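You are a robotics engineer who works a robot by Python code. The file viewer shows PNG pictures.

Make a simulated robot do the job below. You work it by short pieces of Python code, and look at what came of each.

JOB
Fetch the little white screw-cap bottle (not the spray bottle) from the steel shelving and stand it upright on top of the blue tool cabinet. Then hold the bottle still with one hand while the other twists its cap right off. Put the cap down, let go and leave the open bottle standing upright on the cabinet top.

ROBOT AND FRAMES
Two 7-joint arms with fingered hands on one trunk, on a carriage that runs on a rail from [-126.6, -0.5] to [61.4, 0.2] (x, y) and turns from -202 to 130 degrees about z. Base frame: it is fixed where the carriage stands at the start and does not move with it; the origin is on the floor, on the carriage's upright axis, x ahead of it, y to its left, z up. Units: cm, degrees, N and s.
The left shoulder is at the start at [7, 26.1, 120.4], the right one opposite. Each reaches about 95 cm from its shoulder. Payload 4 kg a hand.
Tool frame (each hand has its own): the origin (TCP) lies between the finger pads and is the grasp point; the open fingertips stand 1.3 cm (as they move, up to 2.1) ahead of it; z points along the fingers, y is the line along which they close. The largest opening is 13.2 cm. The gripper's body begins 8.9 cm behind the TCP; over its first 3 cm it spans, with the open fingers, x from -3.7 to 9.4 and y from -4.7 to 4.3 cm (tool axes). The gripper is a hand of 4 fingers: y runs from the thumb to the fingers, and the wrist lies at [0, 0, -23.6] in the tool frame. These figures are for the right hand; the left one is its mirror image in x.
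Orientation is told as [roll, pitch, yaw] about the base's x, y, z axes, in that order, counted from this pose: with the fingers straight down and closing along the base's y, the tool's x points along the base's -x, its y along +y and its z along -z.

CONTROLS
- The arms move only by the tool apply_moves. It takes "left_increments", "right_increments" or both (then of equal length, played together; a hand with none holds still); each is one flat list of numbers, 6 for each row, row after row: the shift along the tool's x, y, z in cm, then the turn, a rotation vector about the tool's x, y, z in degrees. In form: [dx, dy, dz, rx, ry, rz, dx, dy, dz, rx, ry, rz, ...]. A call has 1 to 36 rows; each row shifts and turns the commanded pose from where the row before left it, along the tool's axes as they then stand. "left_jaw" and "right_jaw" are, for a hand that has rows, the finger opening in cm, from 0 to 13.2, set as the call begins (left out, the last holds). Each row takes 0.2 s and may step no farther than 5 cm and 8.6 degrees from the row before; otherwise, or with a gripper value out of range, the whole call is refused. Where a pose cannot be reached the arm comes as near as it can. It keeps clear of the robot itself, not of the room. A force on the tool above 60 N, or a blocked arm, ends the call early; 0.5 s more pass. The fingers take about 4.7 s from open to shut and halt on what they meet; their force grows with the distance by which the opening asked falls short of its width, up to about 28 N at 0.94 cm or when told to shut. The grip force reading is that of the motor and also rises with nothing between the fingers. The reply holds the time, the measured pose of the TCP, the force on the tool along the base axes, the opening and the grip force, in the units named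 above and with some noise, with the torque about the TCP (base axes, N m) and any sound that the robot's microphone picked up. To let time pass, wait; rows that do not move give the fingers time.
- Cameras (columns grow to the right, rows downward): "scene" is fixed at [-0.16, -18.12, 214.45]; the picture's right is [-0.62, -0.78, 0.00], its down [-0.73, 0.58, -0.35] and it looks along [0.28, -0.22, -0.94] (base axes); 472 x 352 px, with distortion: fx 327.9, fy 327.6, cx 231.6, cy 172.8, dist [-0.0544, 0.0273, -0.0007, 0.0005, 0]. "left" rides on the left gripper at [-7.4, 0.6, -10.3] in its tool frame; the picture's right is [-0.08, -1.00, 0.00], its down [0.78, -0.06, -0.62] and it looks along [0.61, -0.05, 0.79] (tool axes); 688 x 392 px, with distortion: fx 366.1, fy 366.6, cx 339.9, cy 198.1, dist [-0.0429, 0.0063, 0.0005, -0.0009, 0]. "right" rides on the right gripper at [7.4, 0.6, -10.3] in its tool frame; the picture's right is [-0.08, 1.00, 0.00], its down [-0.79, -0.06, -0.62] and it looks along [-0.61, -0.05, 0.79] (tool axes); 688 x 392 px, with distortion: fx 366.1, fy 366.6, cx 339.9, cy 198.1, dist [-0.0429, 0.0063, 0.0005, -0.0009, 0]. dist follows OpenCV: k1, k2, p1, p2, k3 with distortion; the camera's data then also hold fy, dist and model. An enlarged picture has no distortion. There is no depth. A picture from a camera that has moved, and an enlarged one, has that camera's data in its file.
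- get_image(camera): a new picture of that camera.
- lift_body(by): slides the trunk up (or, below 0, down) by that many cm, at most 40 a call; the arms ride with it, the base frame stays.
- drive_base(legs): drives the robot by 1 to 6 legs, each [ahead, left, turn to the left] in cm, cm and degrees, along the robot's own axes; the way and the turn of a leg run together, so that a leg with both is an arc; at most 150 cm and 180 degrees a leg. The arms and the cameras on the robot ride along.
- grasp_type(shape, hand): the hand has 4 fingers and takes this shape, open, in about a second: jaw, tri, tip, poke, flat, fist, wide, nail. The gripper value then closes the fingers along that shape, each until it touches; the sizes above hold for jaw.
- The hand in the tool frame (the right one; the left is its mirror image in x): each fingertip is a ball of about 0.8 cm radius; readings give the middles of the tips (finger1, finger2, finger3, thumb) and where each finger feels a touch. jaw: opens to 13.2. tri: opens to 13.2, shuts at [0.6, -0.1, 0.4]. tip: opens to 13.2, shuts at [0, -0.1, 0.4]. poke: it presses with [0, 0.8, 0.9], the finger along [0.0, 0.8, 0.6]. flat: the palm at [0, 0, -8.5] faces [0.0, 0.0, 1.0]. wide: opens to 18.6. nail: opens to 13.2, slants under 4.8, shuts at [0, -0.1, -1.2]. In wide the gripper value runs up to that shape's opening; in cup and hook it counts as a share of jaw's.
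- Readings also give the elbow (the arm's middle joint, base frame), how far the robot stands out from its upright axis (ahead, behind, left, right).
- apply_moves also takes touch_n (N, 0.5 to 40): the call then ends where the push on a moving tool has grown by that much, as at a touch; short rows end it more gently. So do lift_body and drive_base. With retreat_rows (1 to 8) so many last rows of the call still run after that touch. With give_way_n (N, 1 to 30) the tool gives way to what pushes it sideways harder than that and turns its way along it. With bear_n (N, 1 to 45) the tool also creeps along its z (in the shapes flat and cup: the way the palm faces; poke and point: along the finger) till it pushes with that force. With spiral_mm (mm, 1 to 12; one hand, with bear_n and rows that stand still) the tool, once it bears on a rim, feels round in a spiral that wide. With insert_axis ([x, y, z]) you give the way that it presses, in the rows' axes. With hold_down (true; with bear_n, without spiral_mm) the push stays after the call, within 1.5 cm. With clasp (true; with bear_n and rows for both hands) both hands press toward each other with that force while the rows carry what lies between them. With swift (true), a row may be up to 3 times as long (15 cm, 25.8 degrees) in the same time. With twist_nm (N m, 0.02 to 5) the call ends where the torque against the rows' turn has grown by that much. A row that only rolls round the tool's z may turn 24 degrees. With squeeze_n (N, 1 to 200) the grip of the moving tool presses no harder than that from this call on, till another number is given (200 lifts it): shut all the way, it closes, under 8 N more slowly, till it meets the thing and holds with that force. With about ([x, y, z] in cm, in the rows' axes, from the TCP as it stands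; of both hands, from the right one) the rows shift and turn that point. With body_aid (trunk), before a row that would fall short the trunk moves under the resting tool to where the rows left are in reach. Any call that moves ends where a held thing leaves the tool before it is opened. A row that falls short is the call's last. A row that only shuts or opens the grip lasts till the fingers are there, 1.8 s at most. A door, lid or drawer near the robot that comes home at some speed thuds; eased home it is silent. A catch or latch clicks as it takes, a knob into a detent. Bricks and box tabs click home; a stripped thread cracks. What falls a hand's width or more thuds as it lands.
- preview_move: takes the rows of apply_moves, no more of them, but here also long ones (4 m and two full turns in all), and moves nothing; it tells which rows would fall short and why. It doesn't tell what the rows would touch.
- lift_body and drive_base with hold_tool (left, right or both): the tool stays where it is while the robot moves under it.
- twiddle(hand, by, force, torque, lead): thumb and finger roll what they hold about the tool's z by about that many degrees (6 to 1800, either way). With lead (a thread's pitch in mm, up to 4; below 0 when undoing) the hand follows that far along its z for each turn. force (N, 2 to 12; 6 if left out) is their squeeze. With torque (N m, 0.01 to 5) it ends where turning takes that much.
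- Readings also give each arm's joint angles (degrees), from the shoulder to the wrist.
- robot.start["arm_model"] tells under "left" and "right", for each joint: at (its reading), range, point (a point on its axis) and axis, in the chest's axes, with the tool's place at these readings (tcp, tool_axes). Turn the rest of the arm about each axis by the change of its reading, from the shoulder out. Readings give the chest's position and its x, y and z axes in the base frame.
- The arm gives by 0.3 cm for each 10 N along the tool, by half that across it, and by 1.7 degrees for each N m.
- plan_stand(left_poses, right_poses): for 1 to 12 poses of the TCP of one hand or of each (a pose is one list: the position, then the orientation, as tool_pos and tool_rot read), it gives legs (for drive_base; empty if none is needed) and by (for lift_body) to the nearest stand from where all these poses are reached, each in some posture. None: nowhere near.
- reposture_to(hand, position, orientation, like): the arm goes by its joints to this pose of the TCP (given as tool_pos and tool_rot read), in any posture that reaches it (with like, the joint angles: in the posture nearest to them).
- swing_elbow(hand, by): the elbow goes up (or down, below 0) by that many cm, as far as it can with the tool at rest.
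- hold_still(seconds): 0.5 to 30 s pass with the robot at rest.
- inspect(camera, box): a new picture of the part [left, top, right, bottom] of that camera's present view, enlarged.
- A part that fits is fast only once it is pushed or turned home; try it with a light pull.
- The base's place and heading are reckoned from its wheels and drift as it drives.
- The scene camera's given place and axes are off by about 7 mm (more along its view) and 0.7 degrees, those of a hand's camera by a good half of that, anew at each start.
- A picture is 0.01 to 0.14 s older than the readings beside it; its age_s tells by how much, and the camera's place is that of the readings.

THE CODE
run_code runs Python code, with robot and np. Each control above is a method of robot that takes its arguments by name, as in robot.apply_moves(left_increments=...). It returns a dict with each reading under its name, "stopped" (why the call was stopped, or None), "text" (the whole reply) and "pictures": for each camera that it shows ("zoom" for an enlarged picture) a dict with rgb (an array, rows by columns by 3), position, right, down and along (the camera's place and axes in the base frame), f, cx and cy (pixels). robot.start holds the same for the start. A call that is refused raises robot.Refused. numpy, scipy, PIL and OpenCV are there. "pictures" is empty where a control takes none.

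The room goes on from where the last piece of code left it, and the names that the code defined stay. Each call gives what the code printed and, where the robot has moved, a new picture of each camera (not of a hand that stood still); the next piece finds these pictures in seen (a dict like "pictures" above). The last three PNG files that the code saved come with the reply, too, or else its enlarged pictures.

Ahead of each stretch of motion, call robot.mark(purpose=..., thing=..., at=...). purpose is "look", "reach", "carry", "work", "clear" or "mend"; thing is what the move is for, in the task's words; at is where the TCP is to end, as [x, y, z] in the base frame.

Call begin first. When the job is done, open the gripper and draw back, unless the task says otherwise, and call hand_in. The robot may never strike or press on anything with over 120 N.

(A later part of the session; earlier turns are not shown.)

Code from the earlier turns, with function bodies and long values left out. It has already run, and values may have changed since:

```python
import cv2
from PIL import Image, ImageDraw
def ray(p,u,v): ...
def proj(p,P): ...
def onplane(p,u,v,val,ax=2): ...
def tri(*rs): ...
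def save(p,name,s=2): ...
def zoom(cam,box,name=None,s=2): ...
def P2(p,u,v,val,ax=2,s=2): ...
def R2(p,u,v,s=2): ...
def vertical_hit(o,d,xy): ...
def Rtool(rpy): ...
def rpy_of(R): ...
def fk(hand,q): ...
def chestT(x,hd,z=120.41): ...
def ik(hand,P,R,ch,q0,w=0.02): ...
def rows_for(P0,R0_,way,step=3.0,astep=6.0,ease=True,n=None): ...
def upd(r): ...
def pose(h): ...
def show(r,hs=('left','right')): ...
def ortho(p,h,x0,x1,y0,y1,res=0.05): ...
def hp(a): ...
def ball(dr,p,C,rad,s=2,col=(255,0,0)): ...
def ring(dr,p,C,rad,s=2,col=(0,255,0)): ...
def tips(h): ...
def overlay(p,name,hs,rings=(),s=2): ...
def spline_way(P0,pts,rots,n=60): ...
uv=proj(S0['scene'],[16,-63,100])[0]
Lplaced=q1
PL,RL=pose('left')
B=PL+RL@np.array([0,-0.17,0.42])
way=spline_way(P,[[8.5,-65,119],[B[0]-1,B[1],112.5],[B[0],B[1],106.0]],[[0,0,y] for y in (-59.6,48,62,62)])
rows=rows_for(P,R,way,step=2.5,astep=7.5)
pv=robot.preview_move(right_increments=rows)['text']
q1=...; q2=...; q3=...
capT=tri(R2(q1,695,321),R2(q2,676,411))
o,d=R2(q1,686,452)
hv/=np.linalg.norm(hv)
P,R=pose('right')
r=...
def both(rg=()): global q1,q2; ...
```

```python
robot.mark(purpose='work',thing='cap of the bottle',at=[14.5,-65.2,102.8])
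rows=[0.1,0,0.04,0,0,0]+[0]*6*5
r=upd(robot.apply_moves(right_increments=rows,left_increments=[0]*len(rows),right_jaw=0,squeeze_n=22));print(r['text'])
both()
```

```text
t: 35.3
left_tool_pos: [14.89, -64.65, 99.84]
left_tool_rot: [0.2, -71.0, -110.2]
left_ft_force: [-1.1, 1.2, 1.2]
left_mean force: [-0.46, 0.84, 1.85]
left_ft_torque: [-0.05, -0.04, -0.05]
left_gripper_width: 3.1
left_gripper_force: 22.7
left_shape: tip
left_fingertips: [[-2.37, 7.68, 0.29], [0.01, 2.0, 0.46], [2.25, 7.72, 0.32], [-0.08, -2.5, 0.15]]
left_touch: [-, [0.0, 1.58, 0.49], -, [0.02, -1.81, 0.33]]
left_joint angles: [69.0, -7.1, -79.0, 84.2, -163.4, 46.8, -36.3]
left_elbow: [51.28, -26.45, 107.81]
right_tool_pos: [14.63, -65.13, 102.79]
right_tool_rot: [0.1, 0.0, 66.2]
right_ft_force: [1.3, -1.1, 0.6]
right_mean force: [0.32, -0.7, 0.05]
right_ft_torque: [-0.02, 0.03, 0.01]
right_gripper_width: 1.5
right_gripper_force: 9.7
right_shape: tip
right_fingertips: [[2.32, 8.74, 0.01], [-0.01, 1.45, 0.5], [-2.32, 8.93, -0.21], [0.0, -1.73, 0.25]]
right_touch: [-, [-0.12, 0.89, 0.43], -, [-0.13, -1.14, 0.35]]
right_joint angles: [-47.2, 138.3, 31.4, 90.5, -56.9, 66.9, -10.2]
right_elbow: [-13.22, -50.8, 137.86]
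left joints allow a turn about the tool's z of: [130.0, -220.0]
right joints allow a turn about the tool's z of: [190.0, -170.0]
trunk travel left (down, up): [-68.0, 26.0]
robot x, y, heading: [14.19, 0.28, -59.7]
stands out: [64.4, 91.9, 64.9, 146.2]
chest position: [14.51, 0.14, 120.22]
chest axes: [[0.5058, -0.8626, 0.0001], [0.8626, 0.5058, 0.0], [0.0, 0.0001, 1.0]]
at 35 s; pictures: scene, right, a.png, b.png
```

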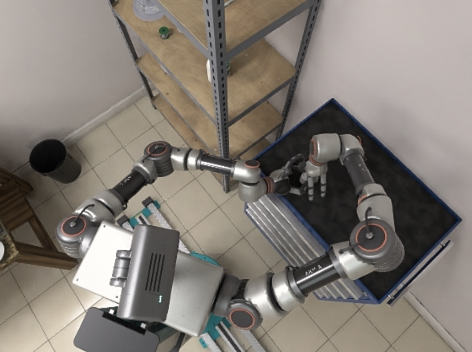

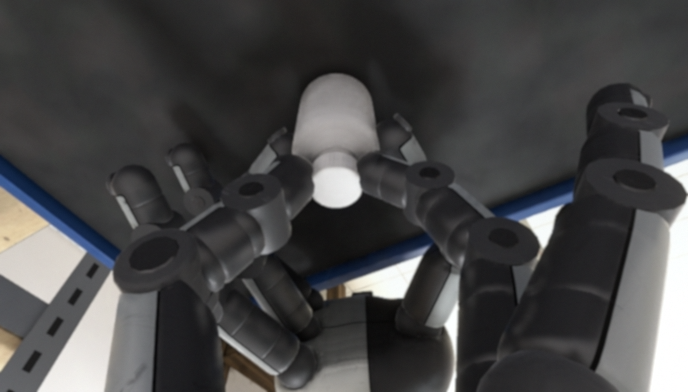

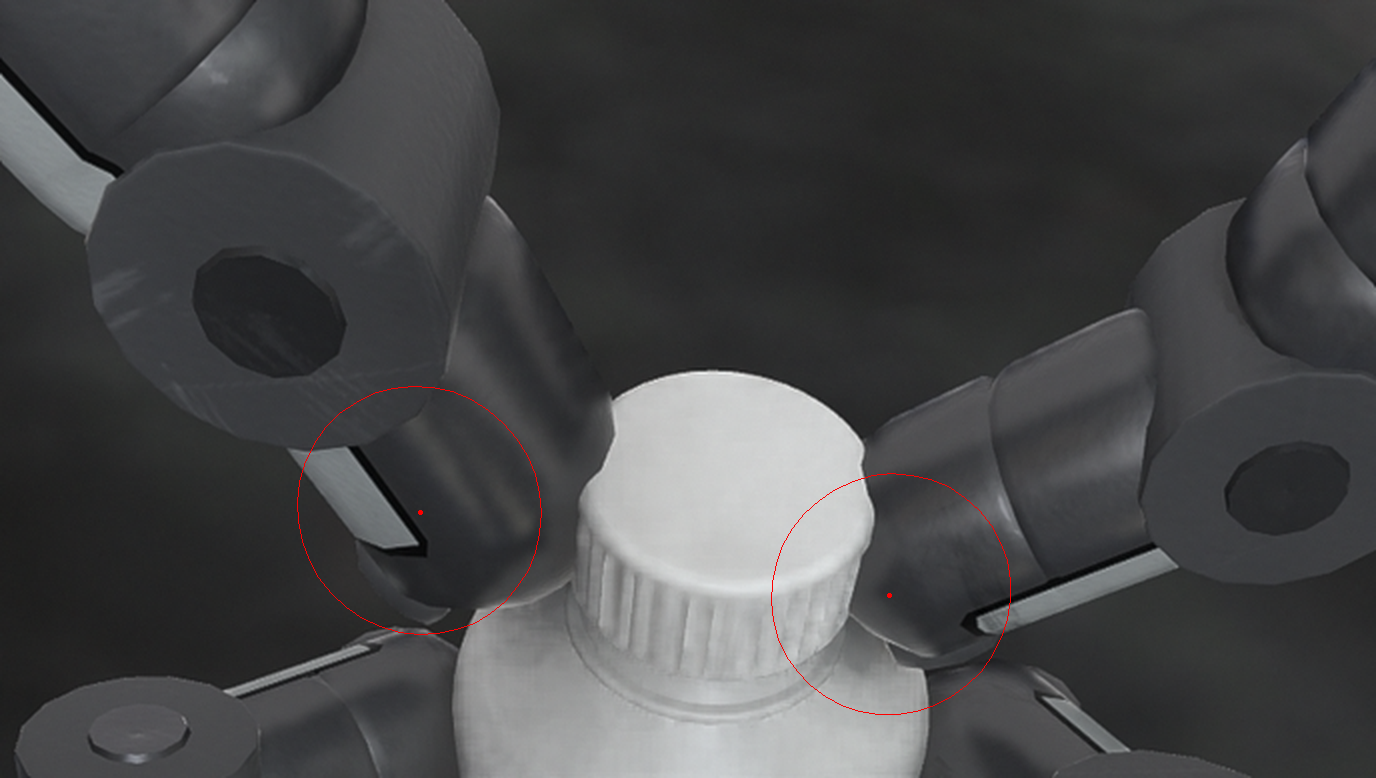

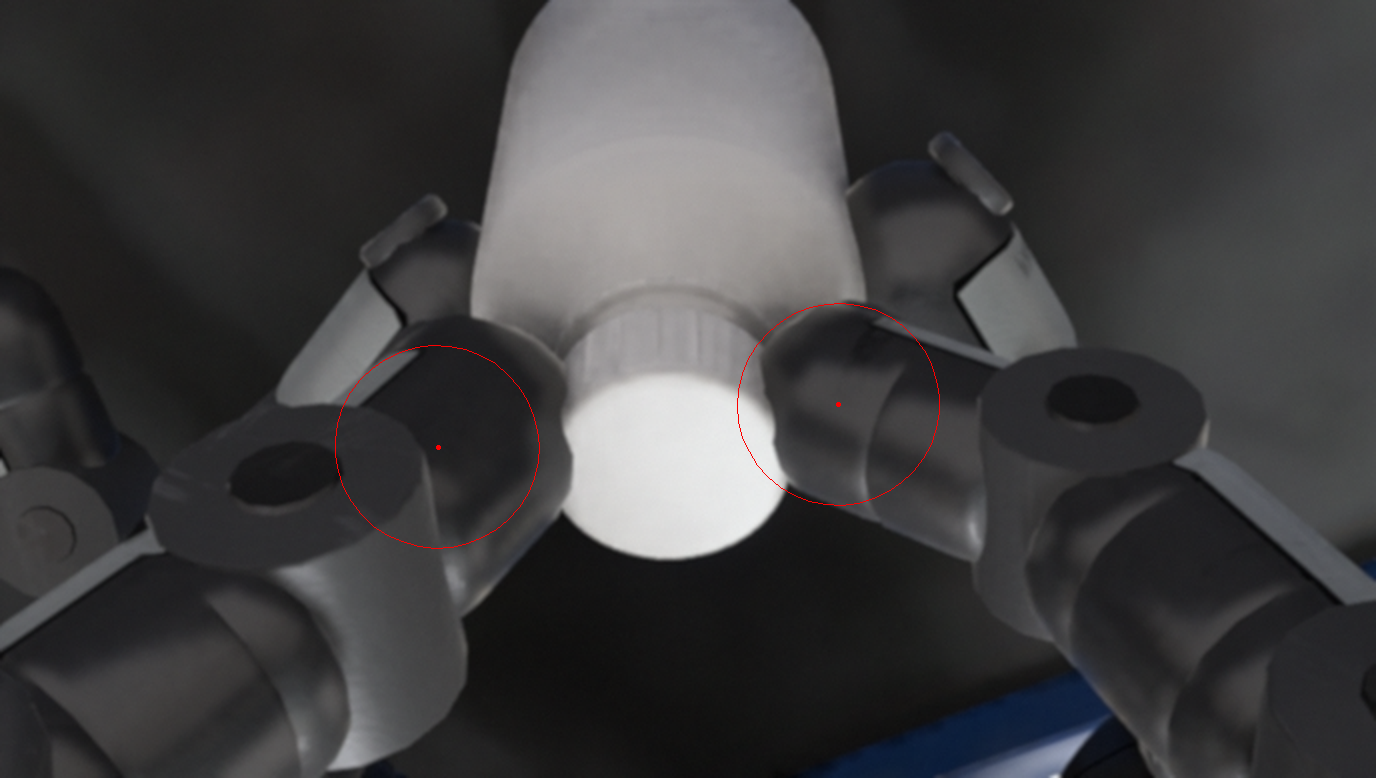

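```python
robot.mark(purpose='work',thing='cap of the bottle',at=[14.7,-65.1,103.2])
pre_twist=(q1,q2)
rows=[]
for a in [3,5,8,10,12,12,10]: rows+=[0,0,-0.25*a/360,0,0,-a]
r=upd(robot.apply_moves(right_increments=rows,about=[-0.2,-0.13,0],twist_nm=0.6));print(r['text'])
both()
```

```text
t: 37.2
left_tool_pos: [14.73, -64.62, 99.92]
left_tool_rot: [0.8, -71.1, -110.7]
left_ft_force: [-3.2, 4.6, 3.7]
left_ft_torque: [-0.15, -0.17, 0.01]
left_gripper_width: 3.24
left_gripper_force: 22.2
left_shape: tip
left_fingertips: [[-2.37, 7.68, 0.29], [0.03, 1.89, 0.41], [2.25, 7.72, 0.32], [0.01, -2.53, 0.27]]
left_touch: [-, [0.03, 1.52, 0.41], -, [-0.02, -1.96, 0.24]]
left_joint angles: [68.9, -7.2, -79.0, 84.5, -163.8, 47.2, -36.2]
left_elbow: [51.24, -26.17, 107.56]
right_tool_pos: [14.81, -65.35, 102.84]
right_tool_rot: [0.0, 0.2, 126.6]
right_ft_force: [4.7, -5.4, -0.5]
right_ft_torque: [-0.08, 0.01, -0.06]
right_gripper_width: 1.4
right_gripper_force: 22.3
right_shape: tip
right_fingertips: [[2.27, 7.83, 0.45], [-0.02, 1.09, 0.28], [-2.28, 7.65, 0.44], [0.03, -1.42, 0.24]]
right_touch: [-, [-0.29, 0.58, 0.39], -, [-0.42, -0.94, 0.2]]
right_joint angles: [-51.6, 134.9, 40.0, 89.5, -62.4, 71.5, -68.1]
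right_elbow: [-14.41, -51.73, 135.49]
right joints allow a turn about the tool's z of: [250.0, -110.0]
trunk travel left (down, up): [-68.0, 26.0]
robot x, y, heading: [14.19, 0.28, -59.7]
stands out: [66.7, 91.9, 64.9, 146.2]
chest position: [14.52, 0.13, 120.24]
chest axes: [[0.5058, -0.8626, 0.0], [0.8626, 0.5058, 0.0], [0.0, 0.0001, 1.0]]
at 37 s; pictures: scene, right, a.png, b.png
```

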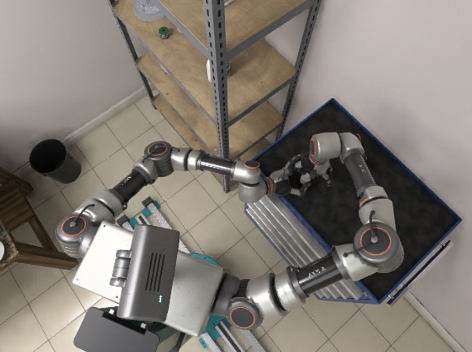

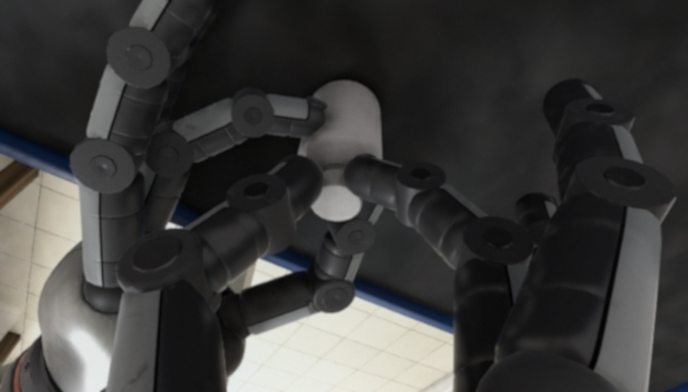

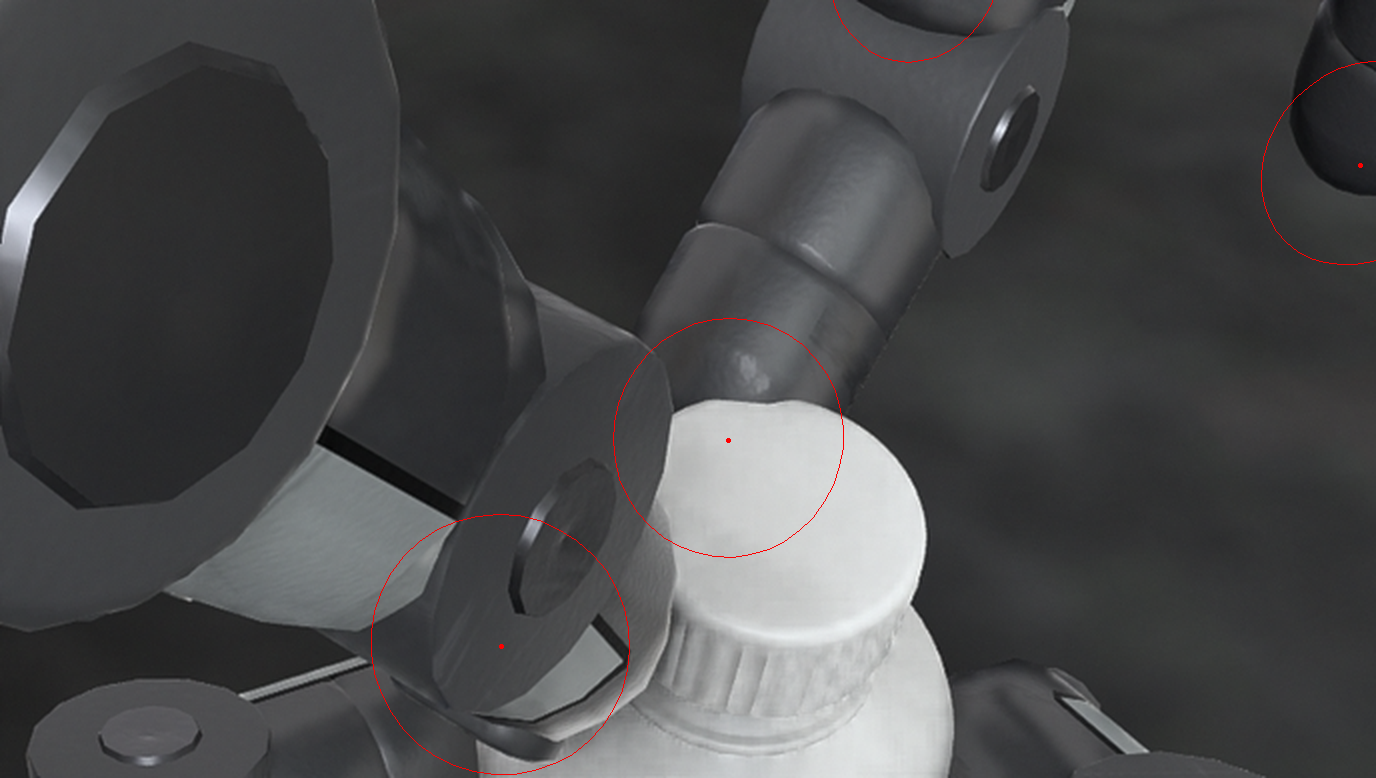

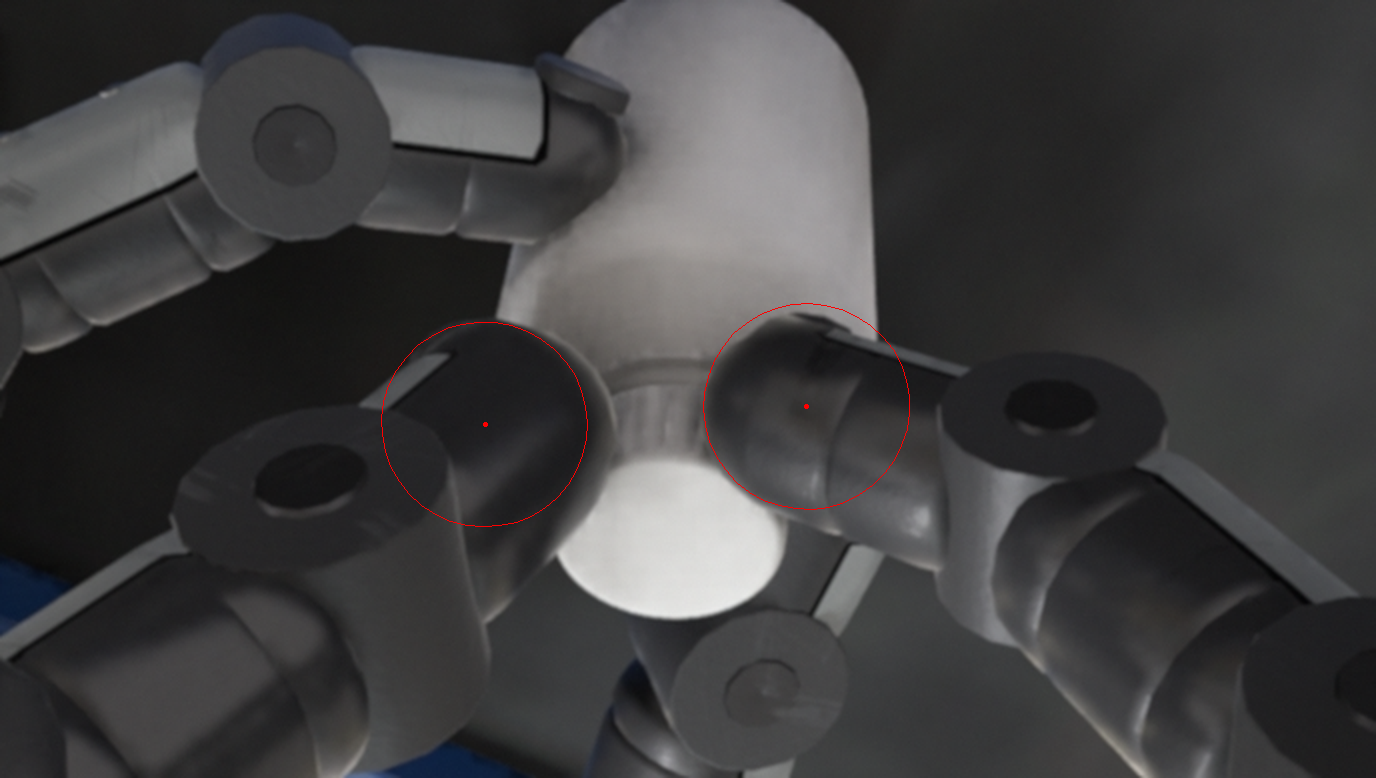

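```python
robot.mark(purpose='mend',thing='cap of the bottle',at=[14.6,-65.1,102.85])
r=upd(robot.apply_moves(right_increments=[0,0,0,0,0,0]*2+[-0.1,0,0,0,0,0]*3,right_jaw=2.7));print(r['text'])
both()
q3=zoom('left',[130,30,580,286],'c.png')
```

```text
t: 40.1
left_tool_pos: [14.76, -64.77, 99.99]
left_tool_rot: [-0.1, -71.0, -109.8]
left_ft_force: [0.3, 0.2, 2.1]
left_ft_torque: [0.01, 0.04, -0.01]
left_gripper_width: 3.0
left_gripper_force: 22.4
left_shape: tip
left_fingertips: [[-2.37, 7.68, 0.29], [0.07, 1.99, 0.6], [2.25, 7.72, 0.32], [0.0, -2.46, 0.29]]
left_touch: [-, [-0.02, 1.63, 0.55], -, [0.02, -1.87, 0.37]]
left_joint angles: [68.9, -7.2, -79.0, 84.0, -163.4, 46.8, -36.3]
left_elbow: [51.24, -26.17, 107.56]
right_tool_pos: [14.4, -65.09, 102.91]
right_tool_rot: [0.0, 0.3, 126.6]
right_ft_force: [-0.4, -0.1, 0.2]
right_ft_torque: [-0.02, -0.02, 0.0]
right_gripper_width: 2.71
right_gripper_force: 0.0
right_shape: tip
right_fingertips: [[2.29, 10.13, -1.24], [-0.01, 2.18, 0.6], [-2.33, 10.33, -1.21], [-0.04, -2.32, 0.47]]
right_joint angles: [-51.1, 134.4, 39.8, 90.5, -62.7, 71.4, -67.6]
right_elbow: [-14.88, -51.55, 135.53]
right joints allow a turn about the tool's z of: [250.0, -110.0]
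trunk travel left (down, up): [-67.9, 26.1]
robot x, y, heading: [14.19, 0.28, -59.7]
stands out: [66.2, 91.9, 64.9, 146.2]
chest position: [14.51, 0.15, 120.24]
chest axes: [[0.5058, -0.8626, 0.0002], [0.8626, 0.5058, 0.0], [0.0, 0.0002, 1.0]]
at 40 s; pictures: scene, right, a.png, b.png, c.png
```

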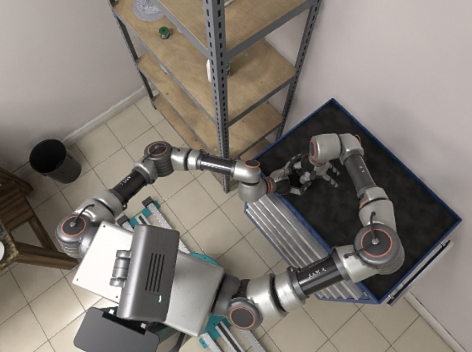

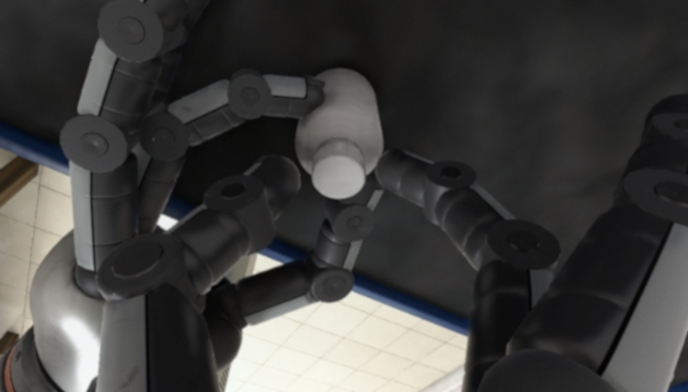

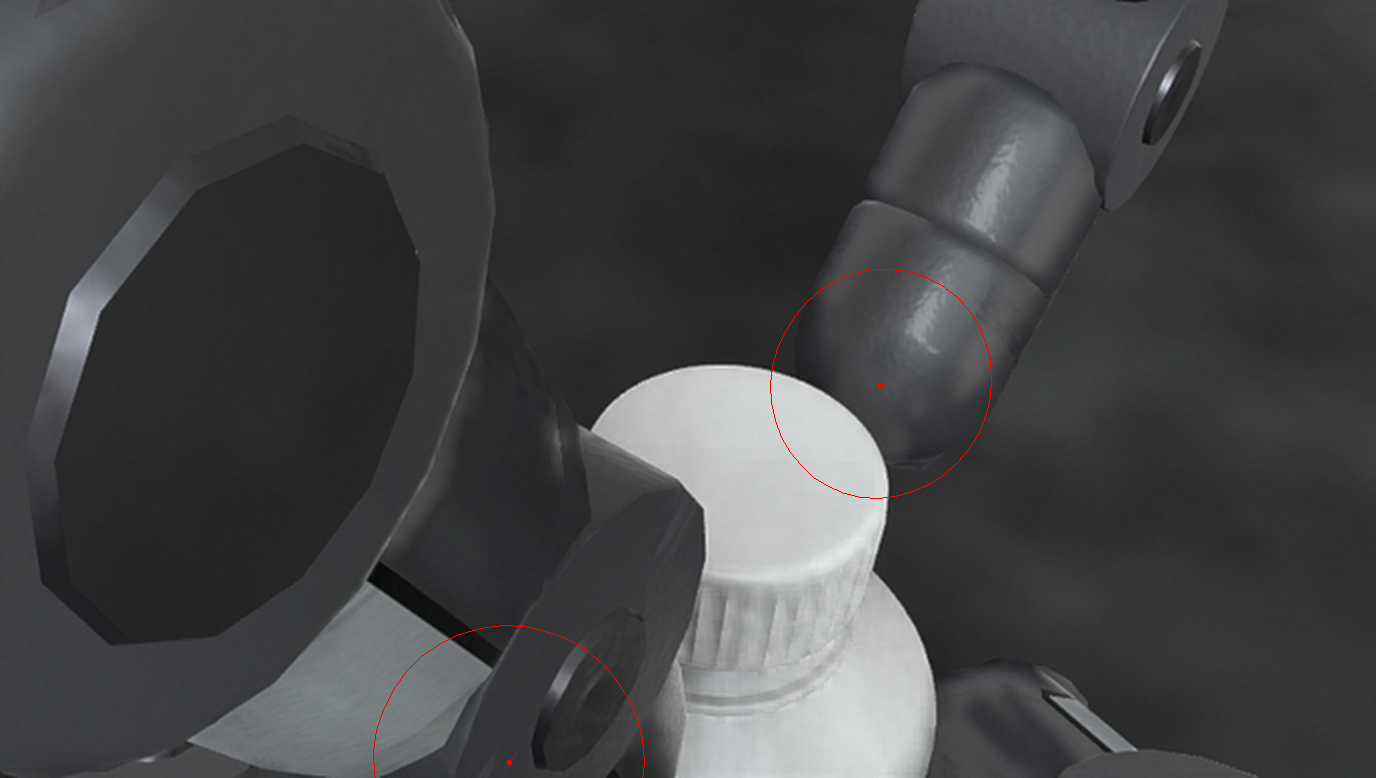

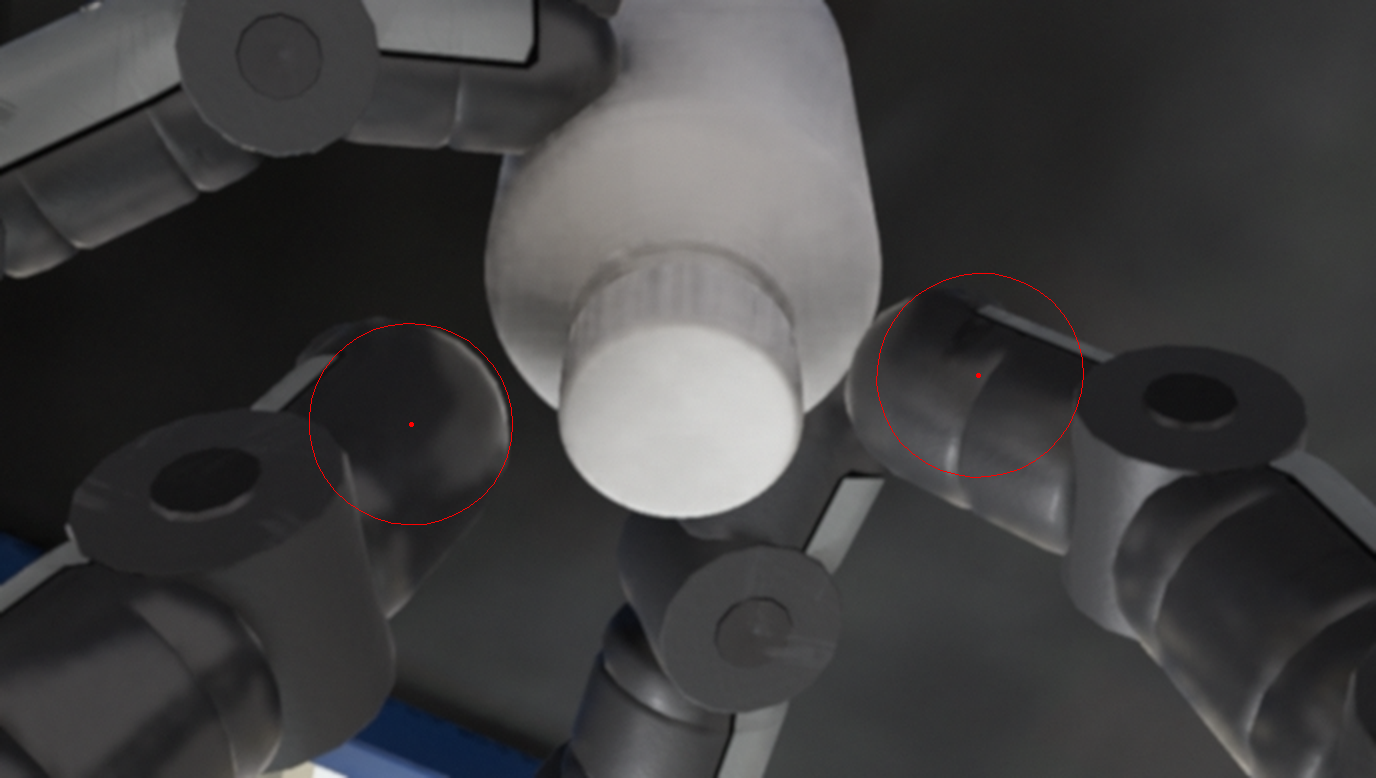

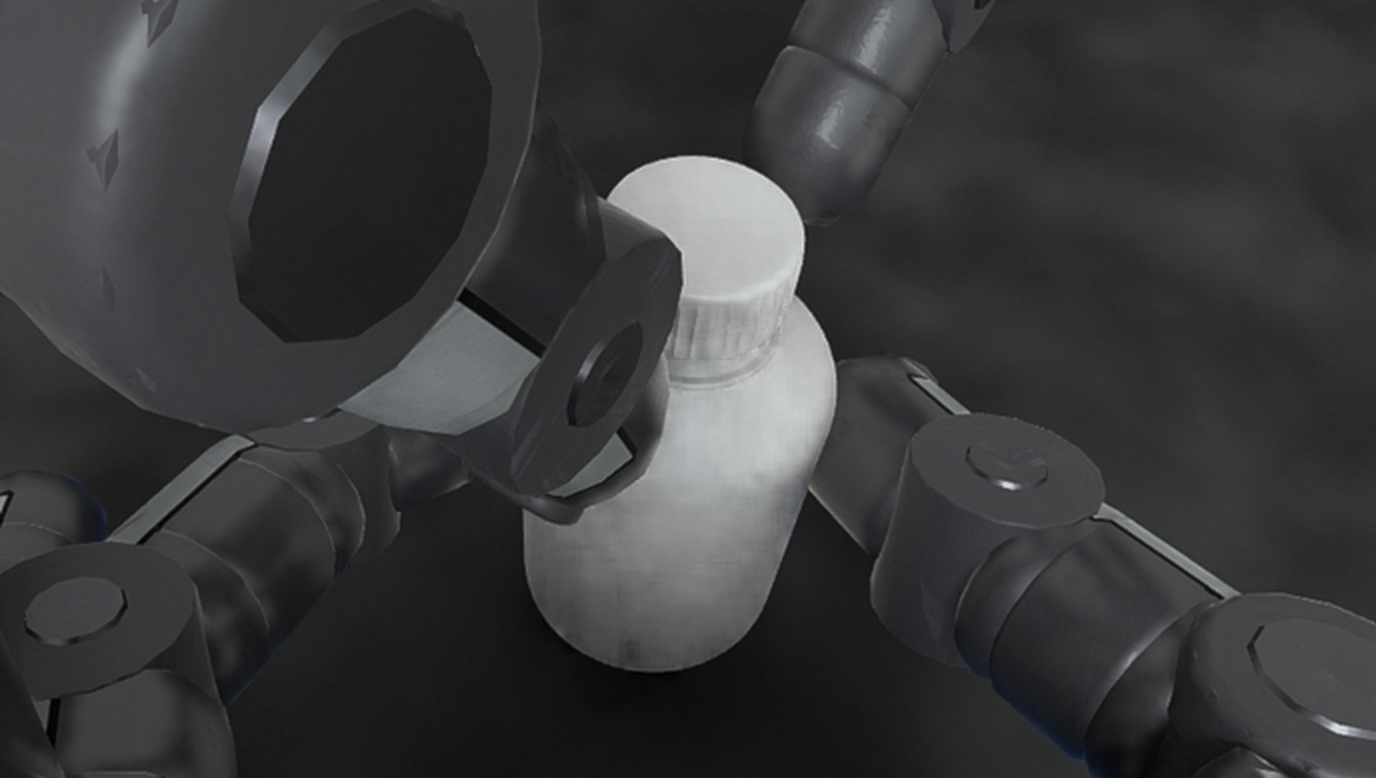

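```python
P,R=pose('right')
cT=tri(R2(q1,734,474),R2(q2,681,420));f2=tri(R2(q1,905,360),R2(q2,946,388));th=tri(R2(q3,580,420),R2(q2,400,428))
for n,x in (('cap',cT),('f2',f2),('th',th)): print(n,R.T@(x[0]-P),x[1])
print('cap rel. pinch',R.T@(cT[0]-(f2[0]+th[0])/2))
q4=zoom('left',[200,60,500,231],'c.png')
```

```text
cap [ 0.07 -0.06 -0.03] [0.13779501049353138, 0.13779501049354062]
f2 [-0.07  2.    0.32] [0.16669517151953714, 0.16669517151954968]
th [-0.16 -2.31  0.44] [0.1496570826431612, 0.14965708264316308]
cap rel. pinch [ 0.18  0.09 -0.41]
at 40 s; pictures: c.png
```

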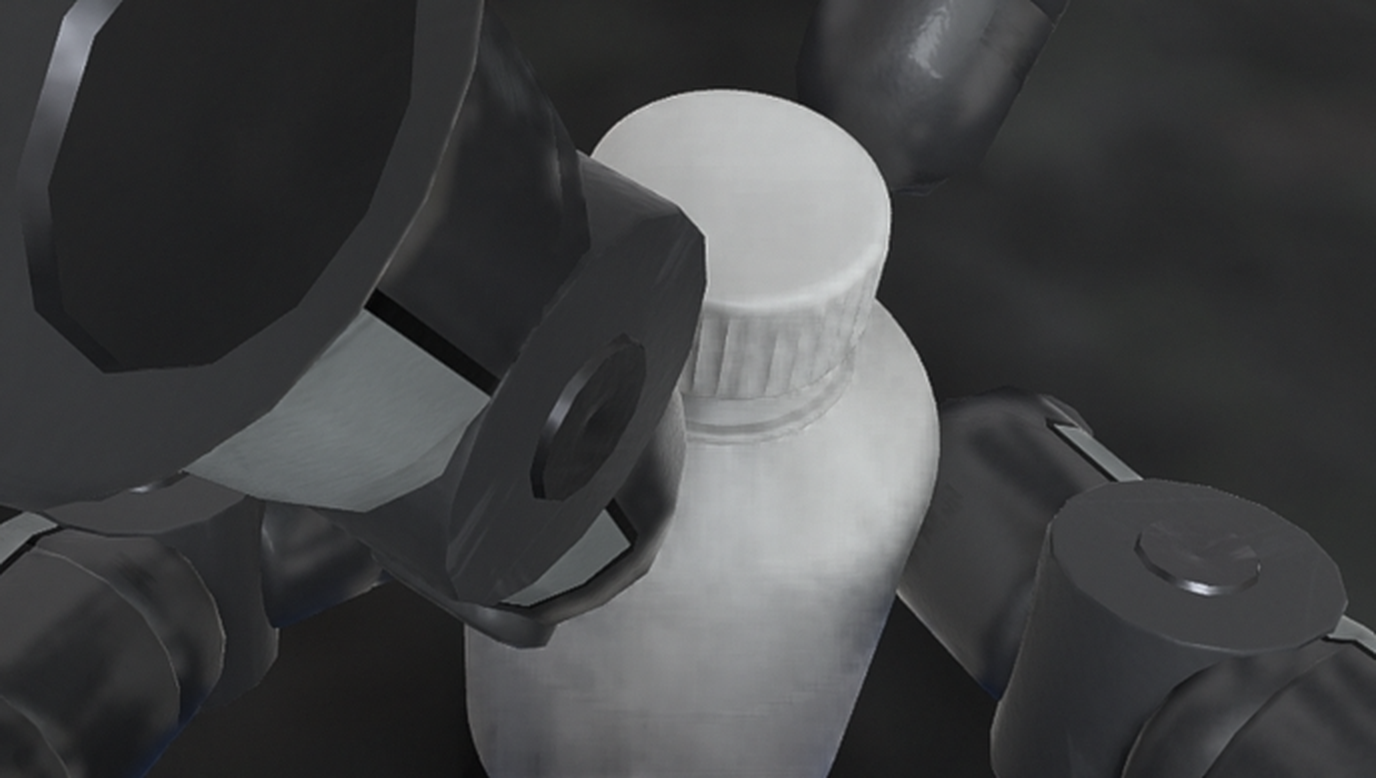

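```python
r=upd(robot.apply_moves(right_increments=[0.15,0.1,0,0,0,0]));show(r,['right'])
both()
```

```text
t 40.5 stopped None base [14.19, 0.28, -59.7] chest [14.52, 0.14, 120.24]
right tool_pos=[14.54, -65.15, 103.02] tool_rot=[0.0, 0.2, 126.6] ft_force=[-0.1, 0.1, -0.2] ft_torque=[-0.03, -0.03, -0.01] gripper_width=2.71 gripper_force=0.0 fingertips=[[2.29, 10.13, -1.24], [-0.01, 2.18, 0.6], [-2.33, 10.33, -1.21], [-0.04, -2.32, 0.47]] joint angles=[-51.2, 134.5, 39.8, 90.2, -62.6, 71.5, -67.8] elbow=[-14.88, -51.55, 135.53]
{'left_touch': [None, [-0.01, 1.55, 0.43], None, [0.08, -1.89, 0.3]]}
at 41 s; pictures: scene, a.png, b.png
```

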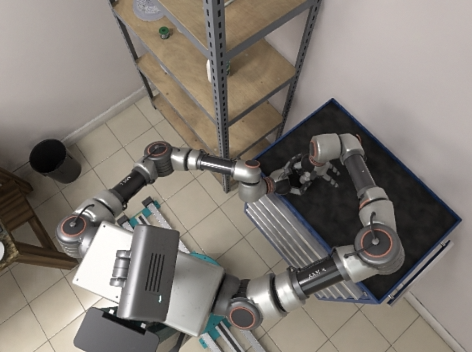

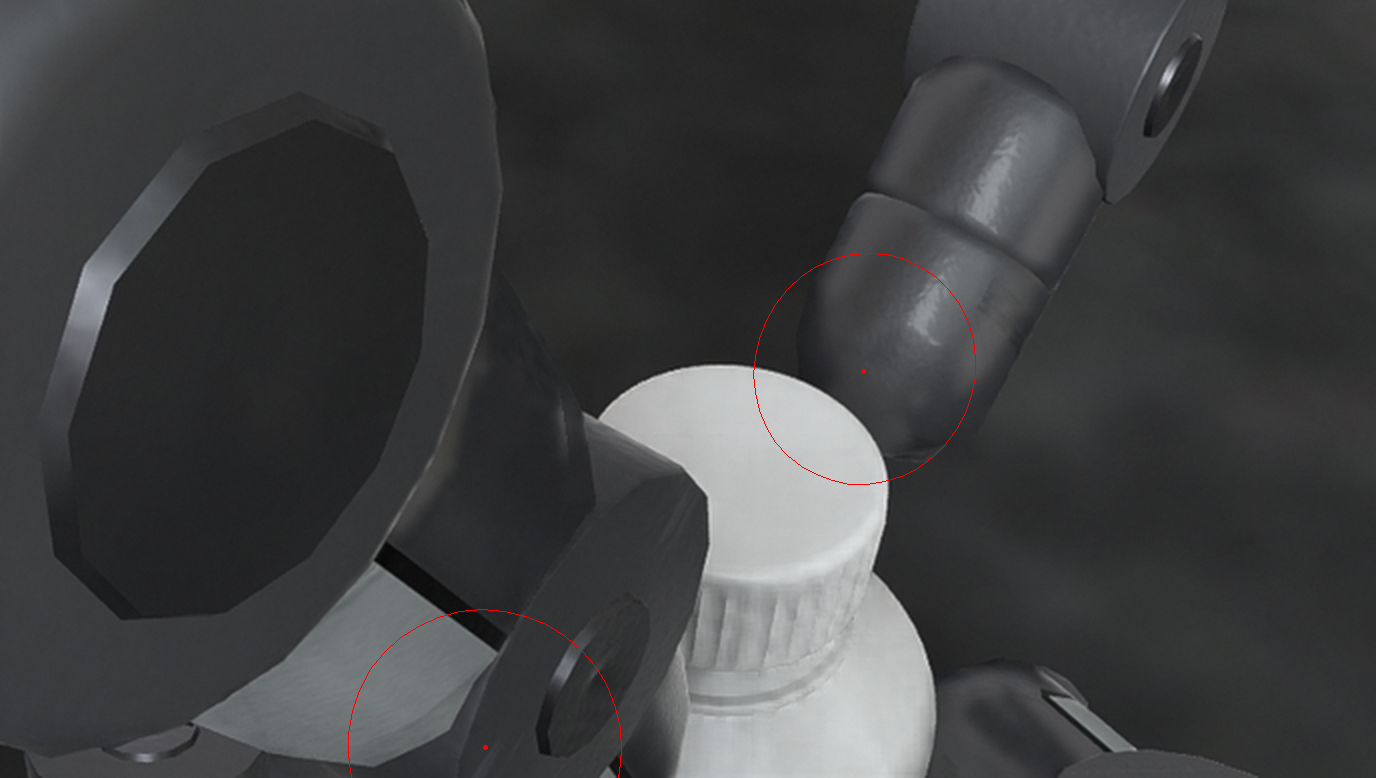

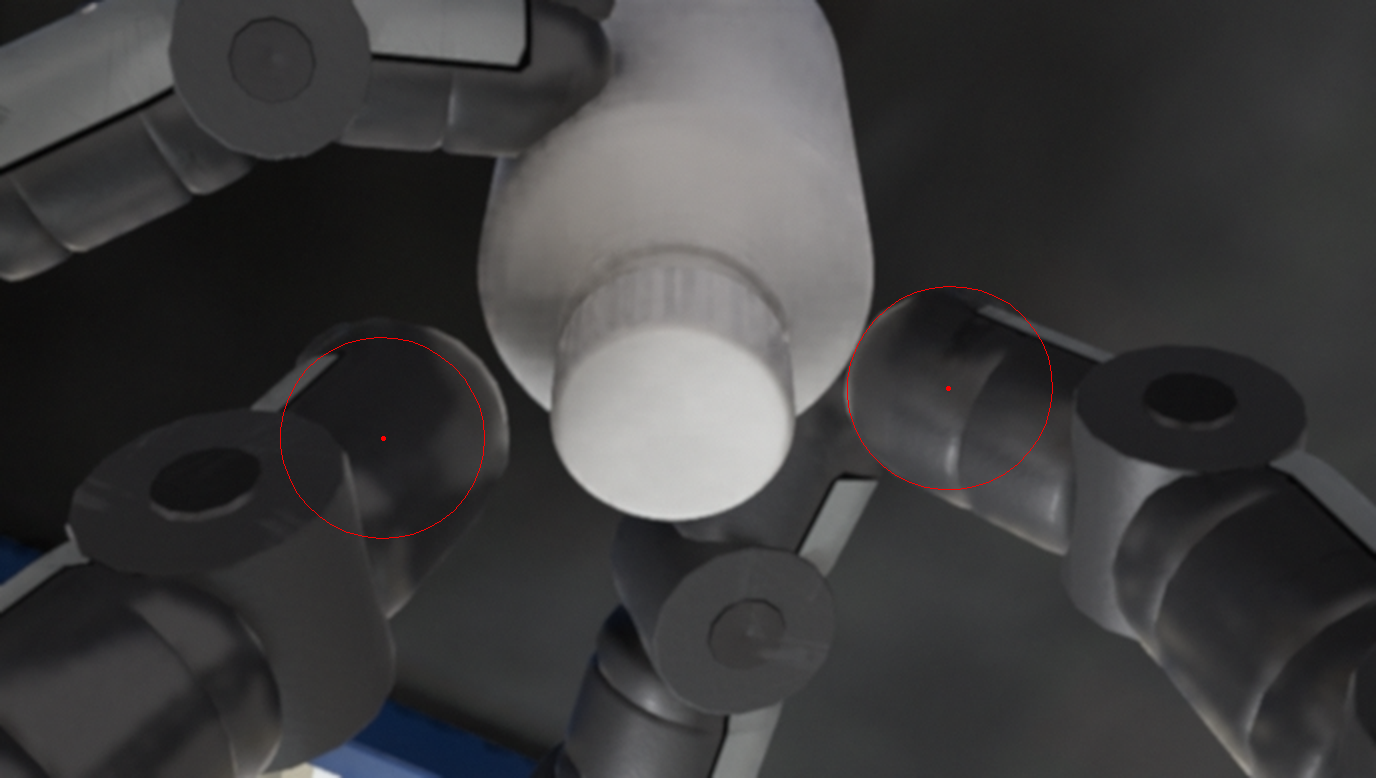

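```python
robot.mark(purpose='work',thing='cap of the bottle',at=[14.5,-65.1,103.4])
r=upd(robot.twiddle(hand='right',by=-180,force=8,lead=-2.5));print(r['text'])
both()
```

```text
t: 70.4
left_tool_pos: [14.68, -64.66, 99.94]
left_tool_rot: [-0.1, -71.0, -109.8]
left_ft_force: [-0.8, -0.1, -0.5]
left_mean force: [-0.88, 0.68, 0.27]
left_ft_torque: [0.0, 0.03, -0.01]
left_gripper_width: 2.93
left_gripper_force: 21.8
left_shape: tip
left_fingertips: [[-2.37, 7.68, 0.29], [0.04, 2.06, 0.49], [2.25, 7.72, 0.32], [0.0, -2.46, 0.29]]
left_touch: [-, [-0.02, 1.59, 0.5], -, [0.0, -1.86, 0.38]]
left_joint angles: [69.0, -7.3, -78.9, 84.3, -163.5, 47.2, -36.2]
left_elbow: [51.18, -26.15, 107.61]
right_tool_pos: [15.14, -65.44, 103.06]
right_tool_rot: [0.1, 0.4, 127.5]
right_ft_force: [0.1, 0.2, -0.1]
right_mean force: [0.81, -0.62, -0.28]
right_ft_torque: [0.02, 0.01, 0.05]
right_gripper_width: 4.07
right_gripper_force: 0.1
right_shape: tip
right_fingertips: [[2.29, 10.13, -1.24], [0.07, 2.89, 0.43], [-2.3, 10.23, -1.15], [-0.03, -3.02, 0.34]]
right_joint angles: [-48.6, 137.8, 34.4, 89.5, -58.2, 68.3, -70.8]
right_elbow: [-13.25, -51.38, 137.17]
trunk travel left (down, up): [-67.8, 26.2]
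robot x, y, heading: [14.19, 0.28, -59.7]
stands out: [67.0, 91.9, 64.9, 146.2]
chest position: [14.51, 0.13, 120.15]
chest axes: [[0.5058, -0.8626, 0.0], [0.8626, 0.5058, 0.0], [0.0, 0.0, 1.0]]
fingers rolled: -180.0
strokes: 4
at 70 s; pictures: scene, right, a.png, b.png
```

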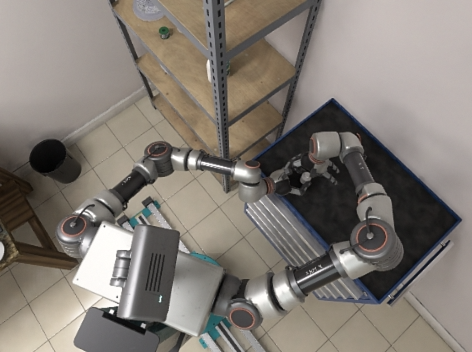

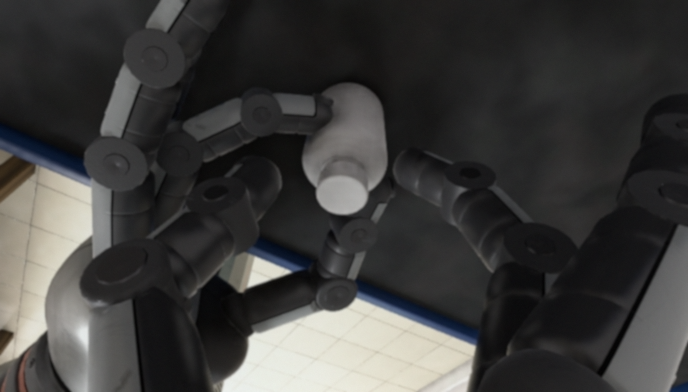

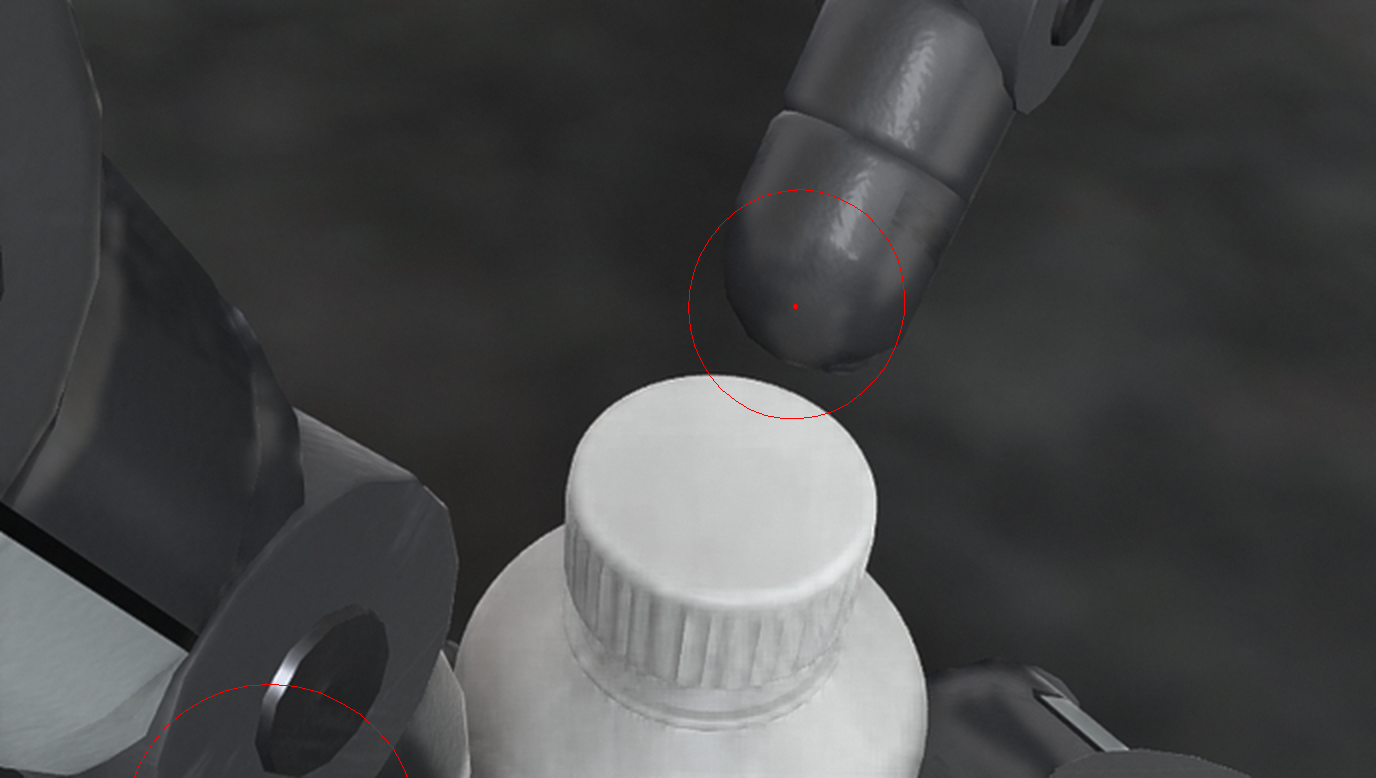

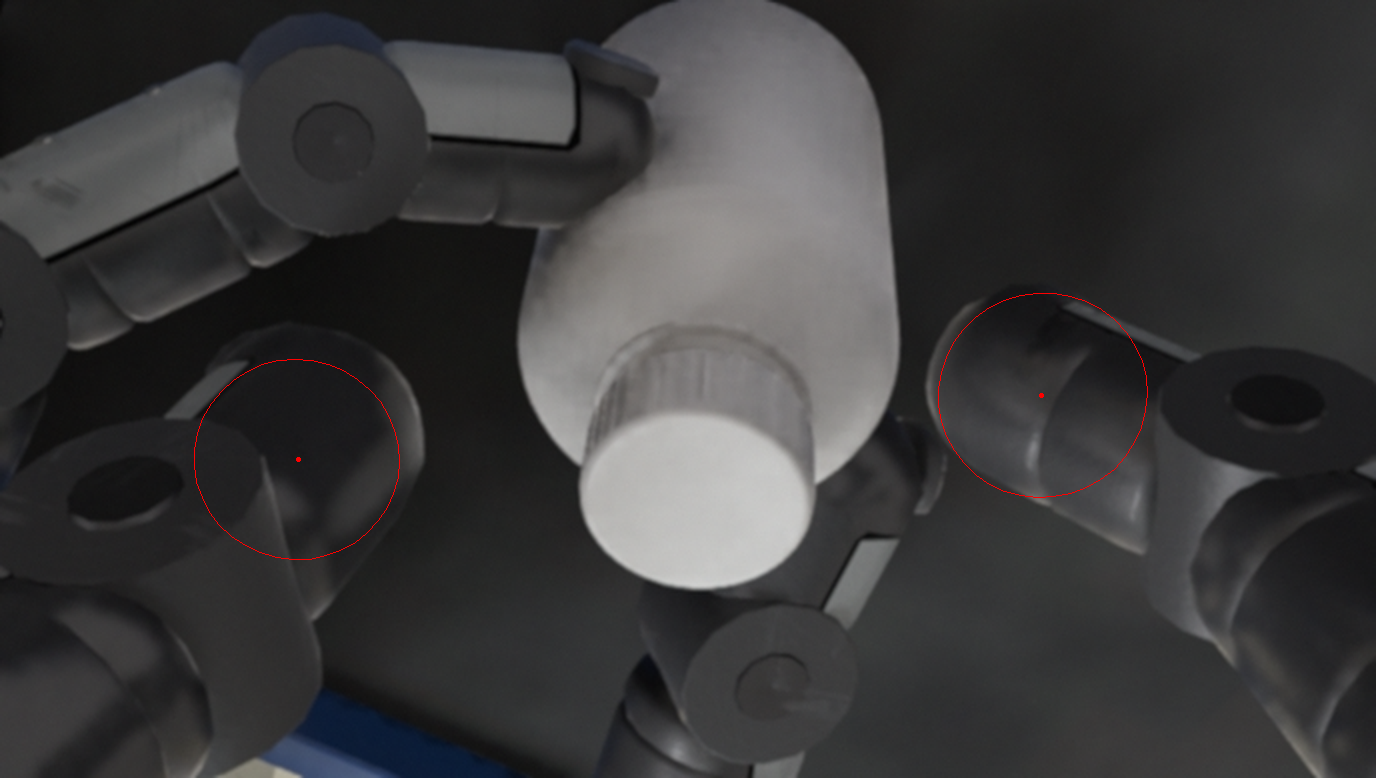

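```python
def avgzoom(cam,box,n=4):
    ps=[robot.inspect(camera=cam,box=box)['pictures']['zoom'] for _ in range(n)]
    p=dict(ps[-1]);p['rgbf']=np.mean([x['rgb'].astype(np.float32) for x in ps],0);p['rgb']=p['rgbf'].round().astype(np.uint8);return p
def enh(p,crop,k=8,s=3,sig=6):
    a=p.get('rgbf',p['rgb']).astype(np.float32).mean(2)[crop[1]:crop[3],crop[0]:crop[2]]
    e=np.clip(128+k*(cv2.GaussianBlur(a,(0,0),0.6)-cv2.GaussianBlur(a,(0,0),sig)),0,255).astype(np.uint8)
    return cv2.resize(e,None,fx=s,fy=s,interpolation=cv2.INTER_CUBIC)
Lafter1=q3
n3=avgzoom('left',[130,30,580,286])
n4=avgzoom('left',[290,72,430,166]);
Image.fromarray(np.hstack([enh(p,(245,65,430,345)) for p in (Lplaced,Lafter1,n3)])).save('a.png')
save(n4,'b.png')
Image.fromarray(np.hstack([enh(p,(260,170,460,385),k=5,s=4) for p in (pre_twist[0],q1)])).save('c.png')
```

```text
at 70 s; pictures: a.png, b.png, c.png
```

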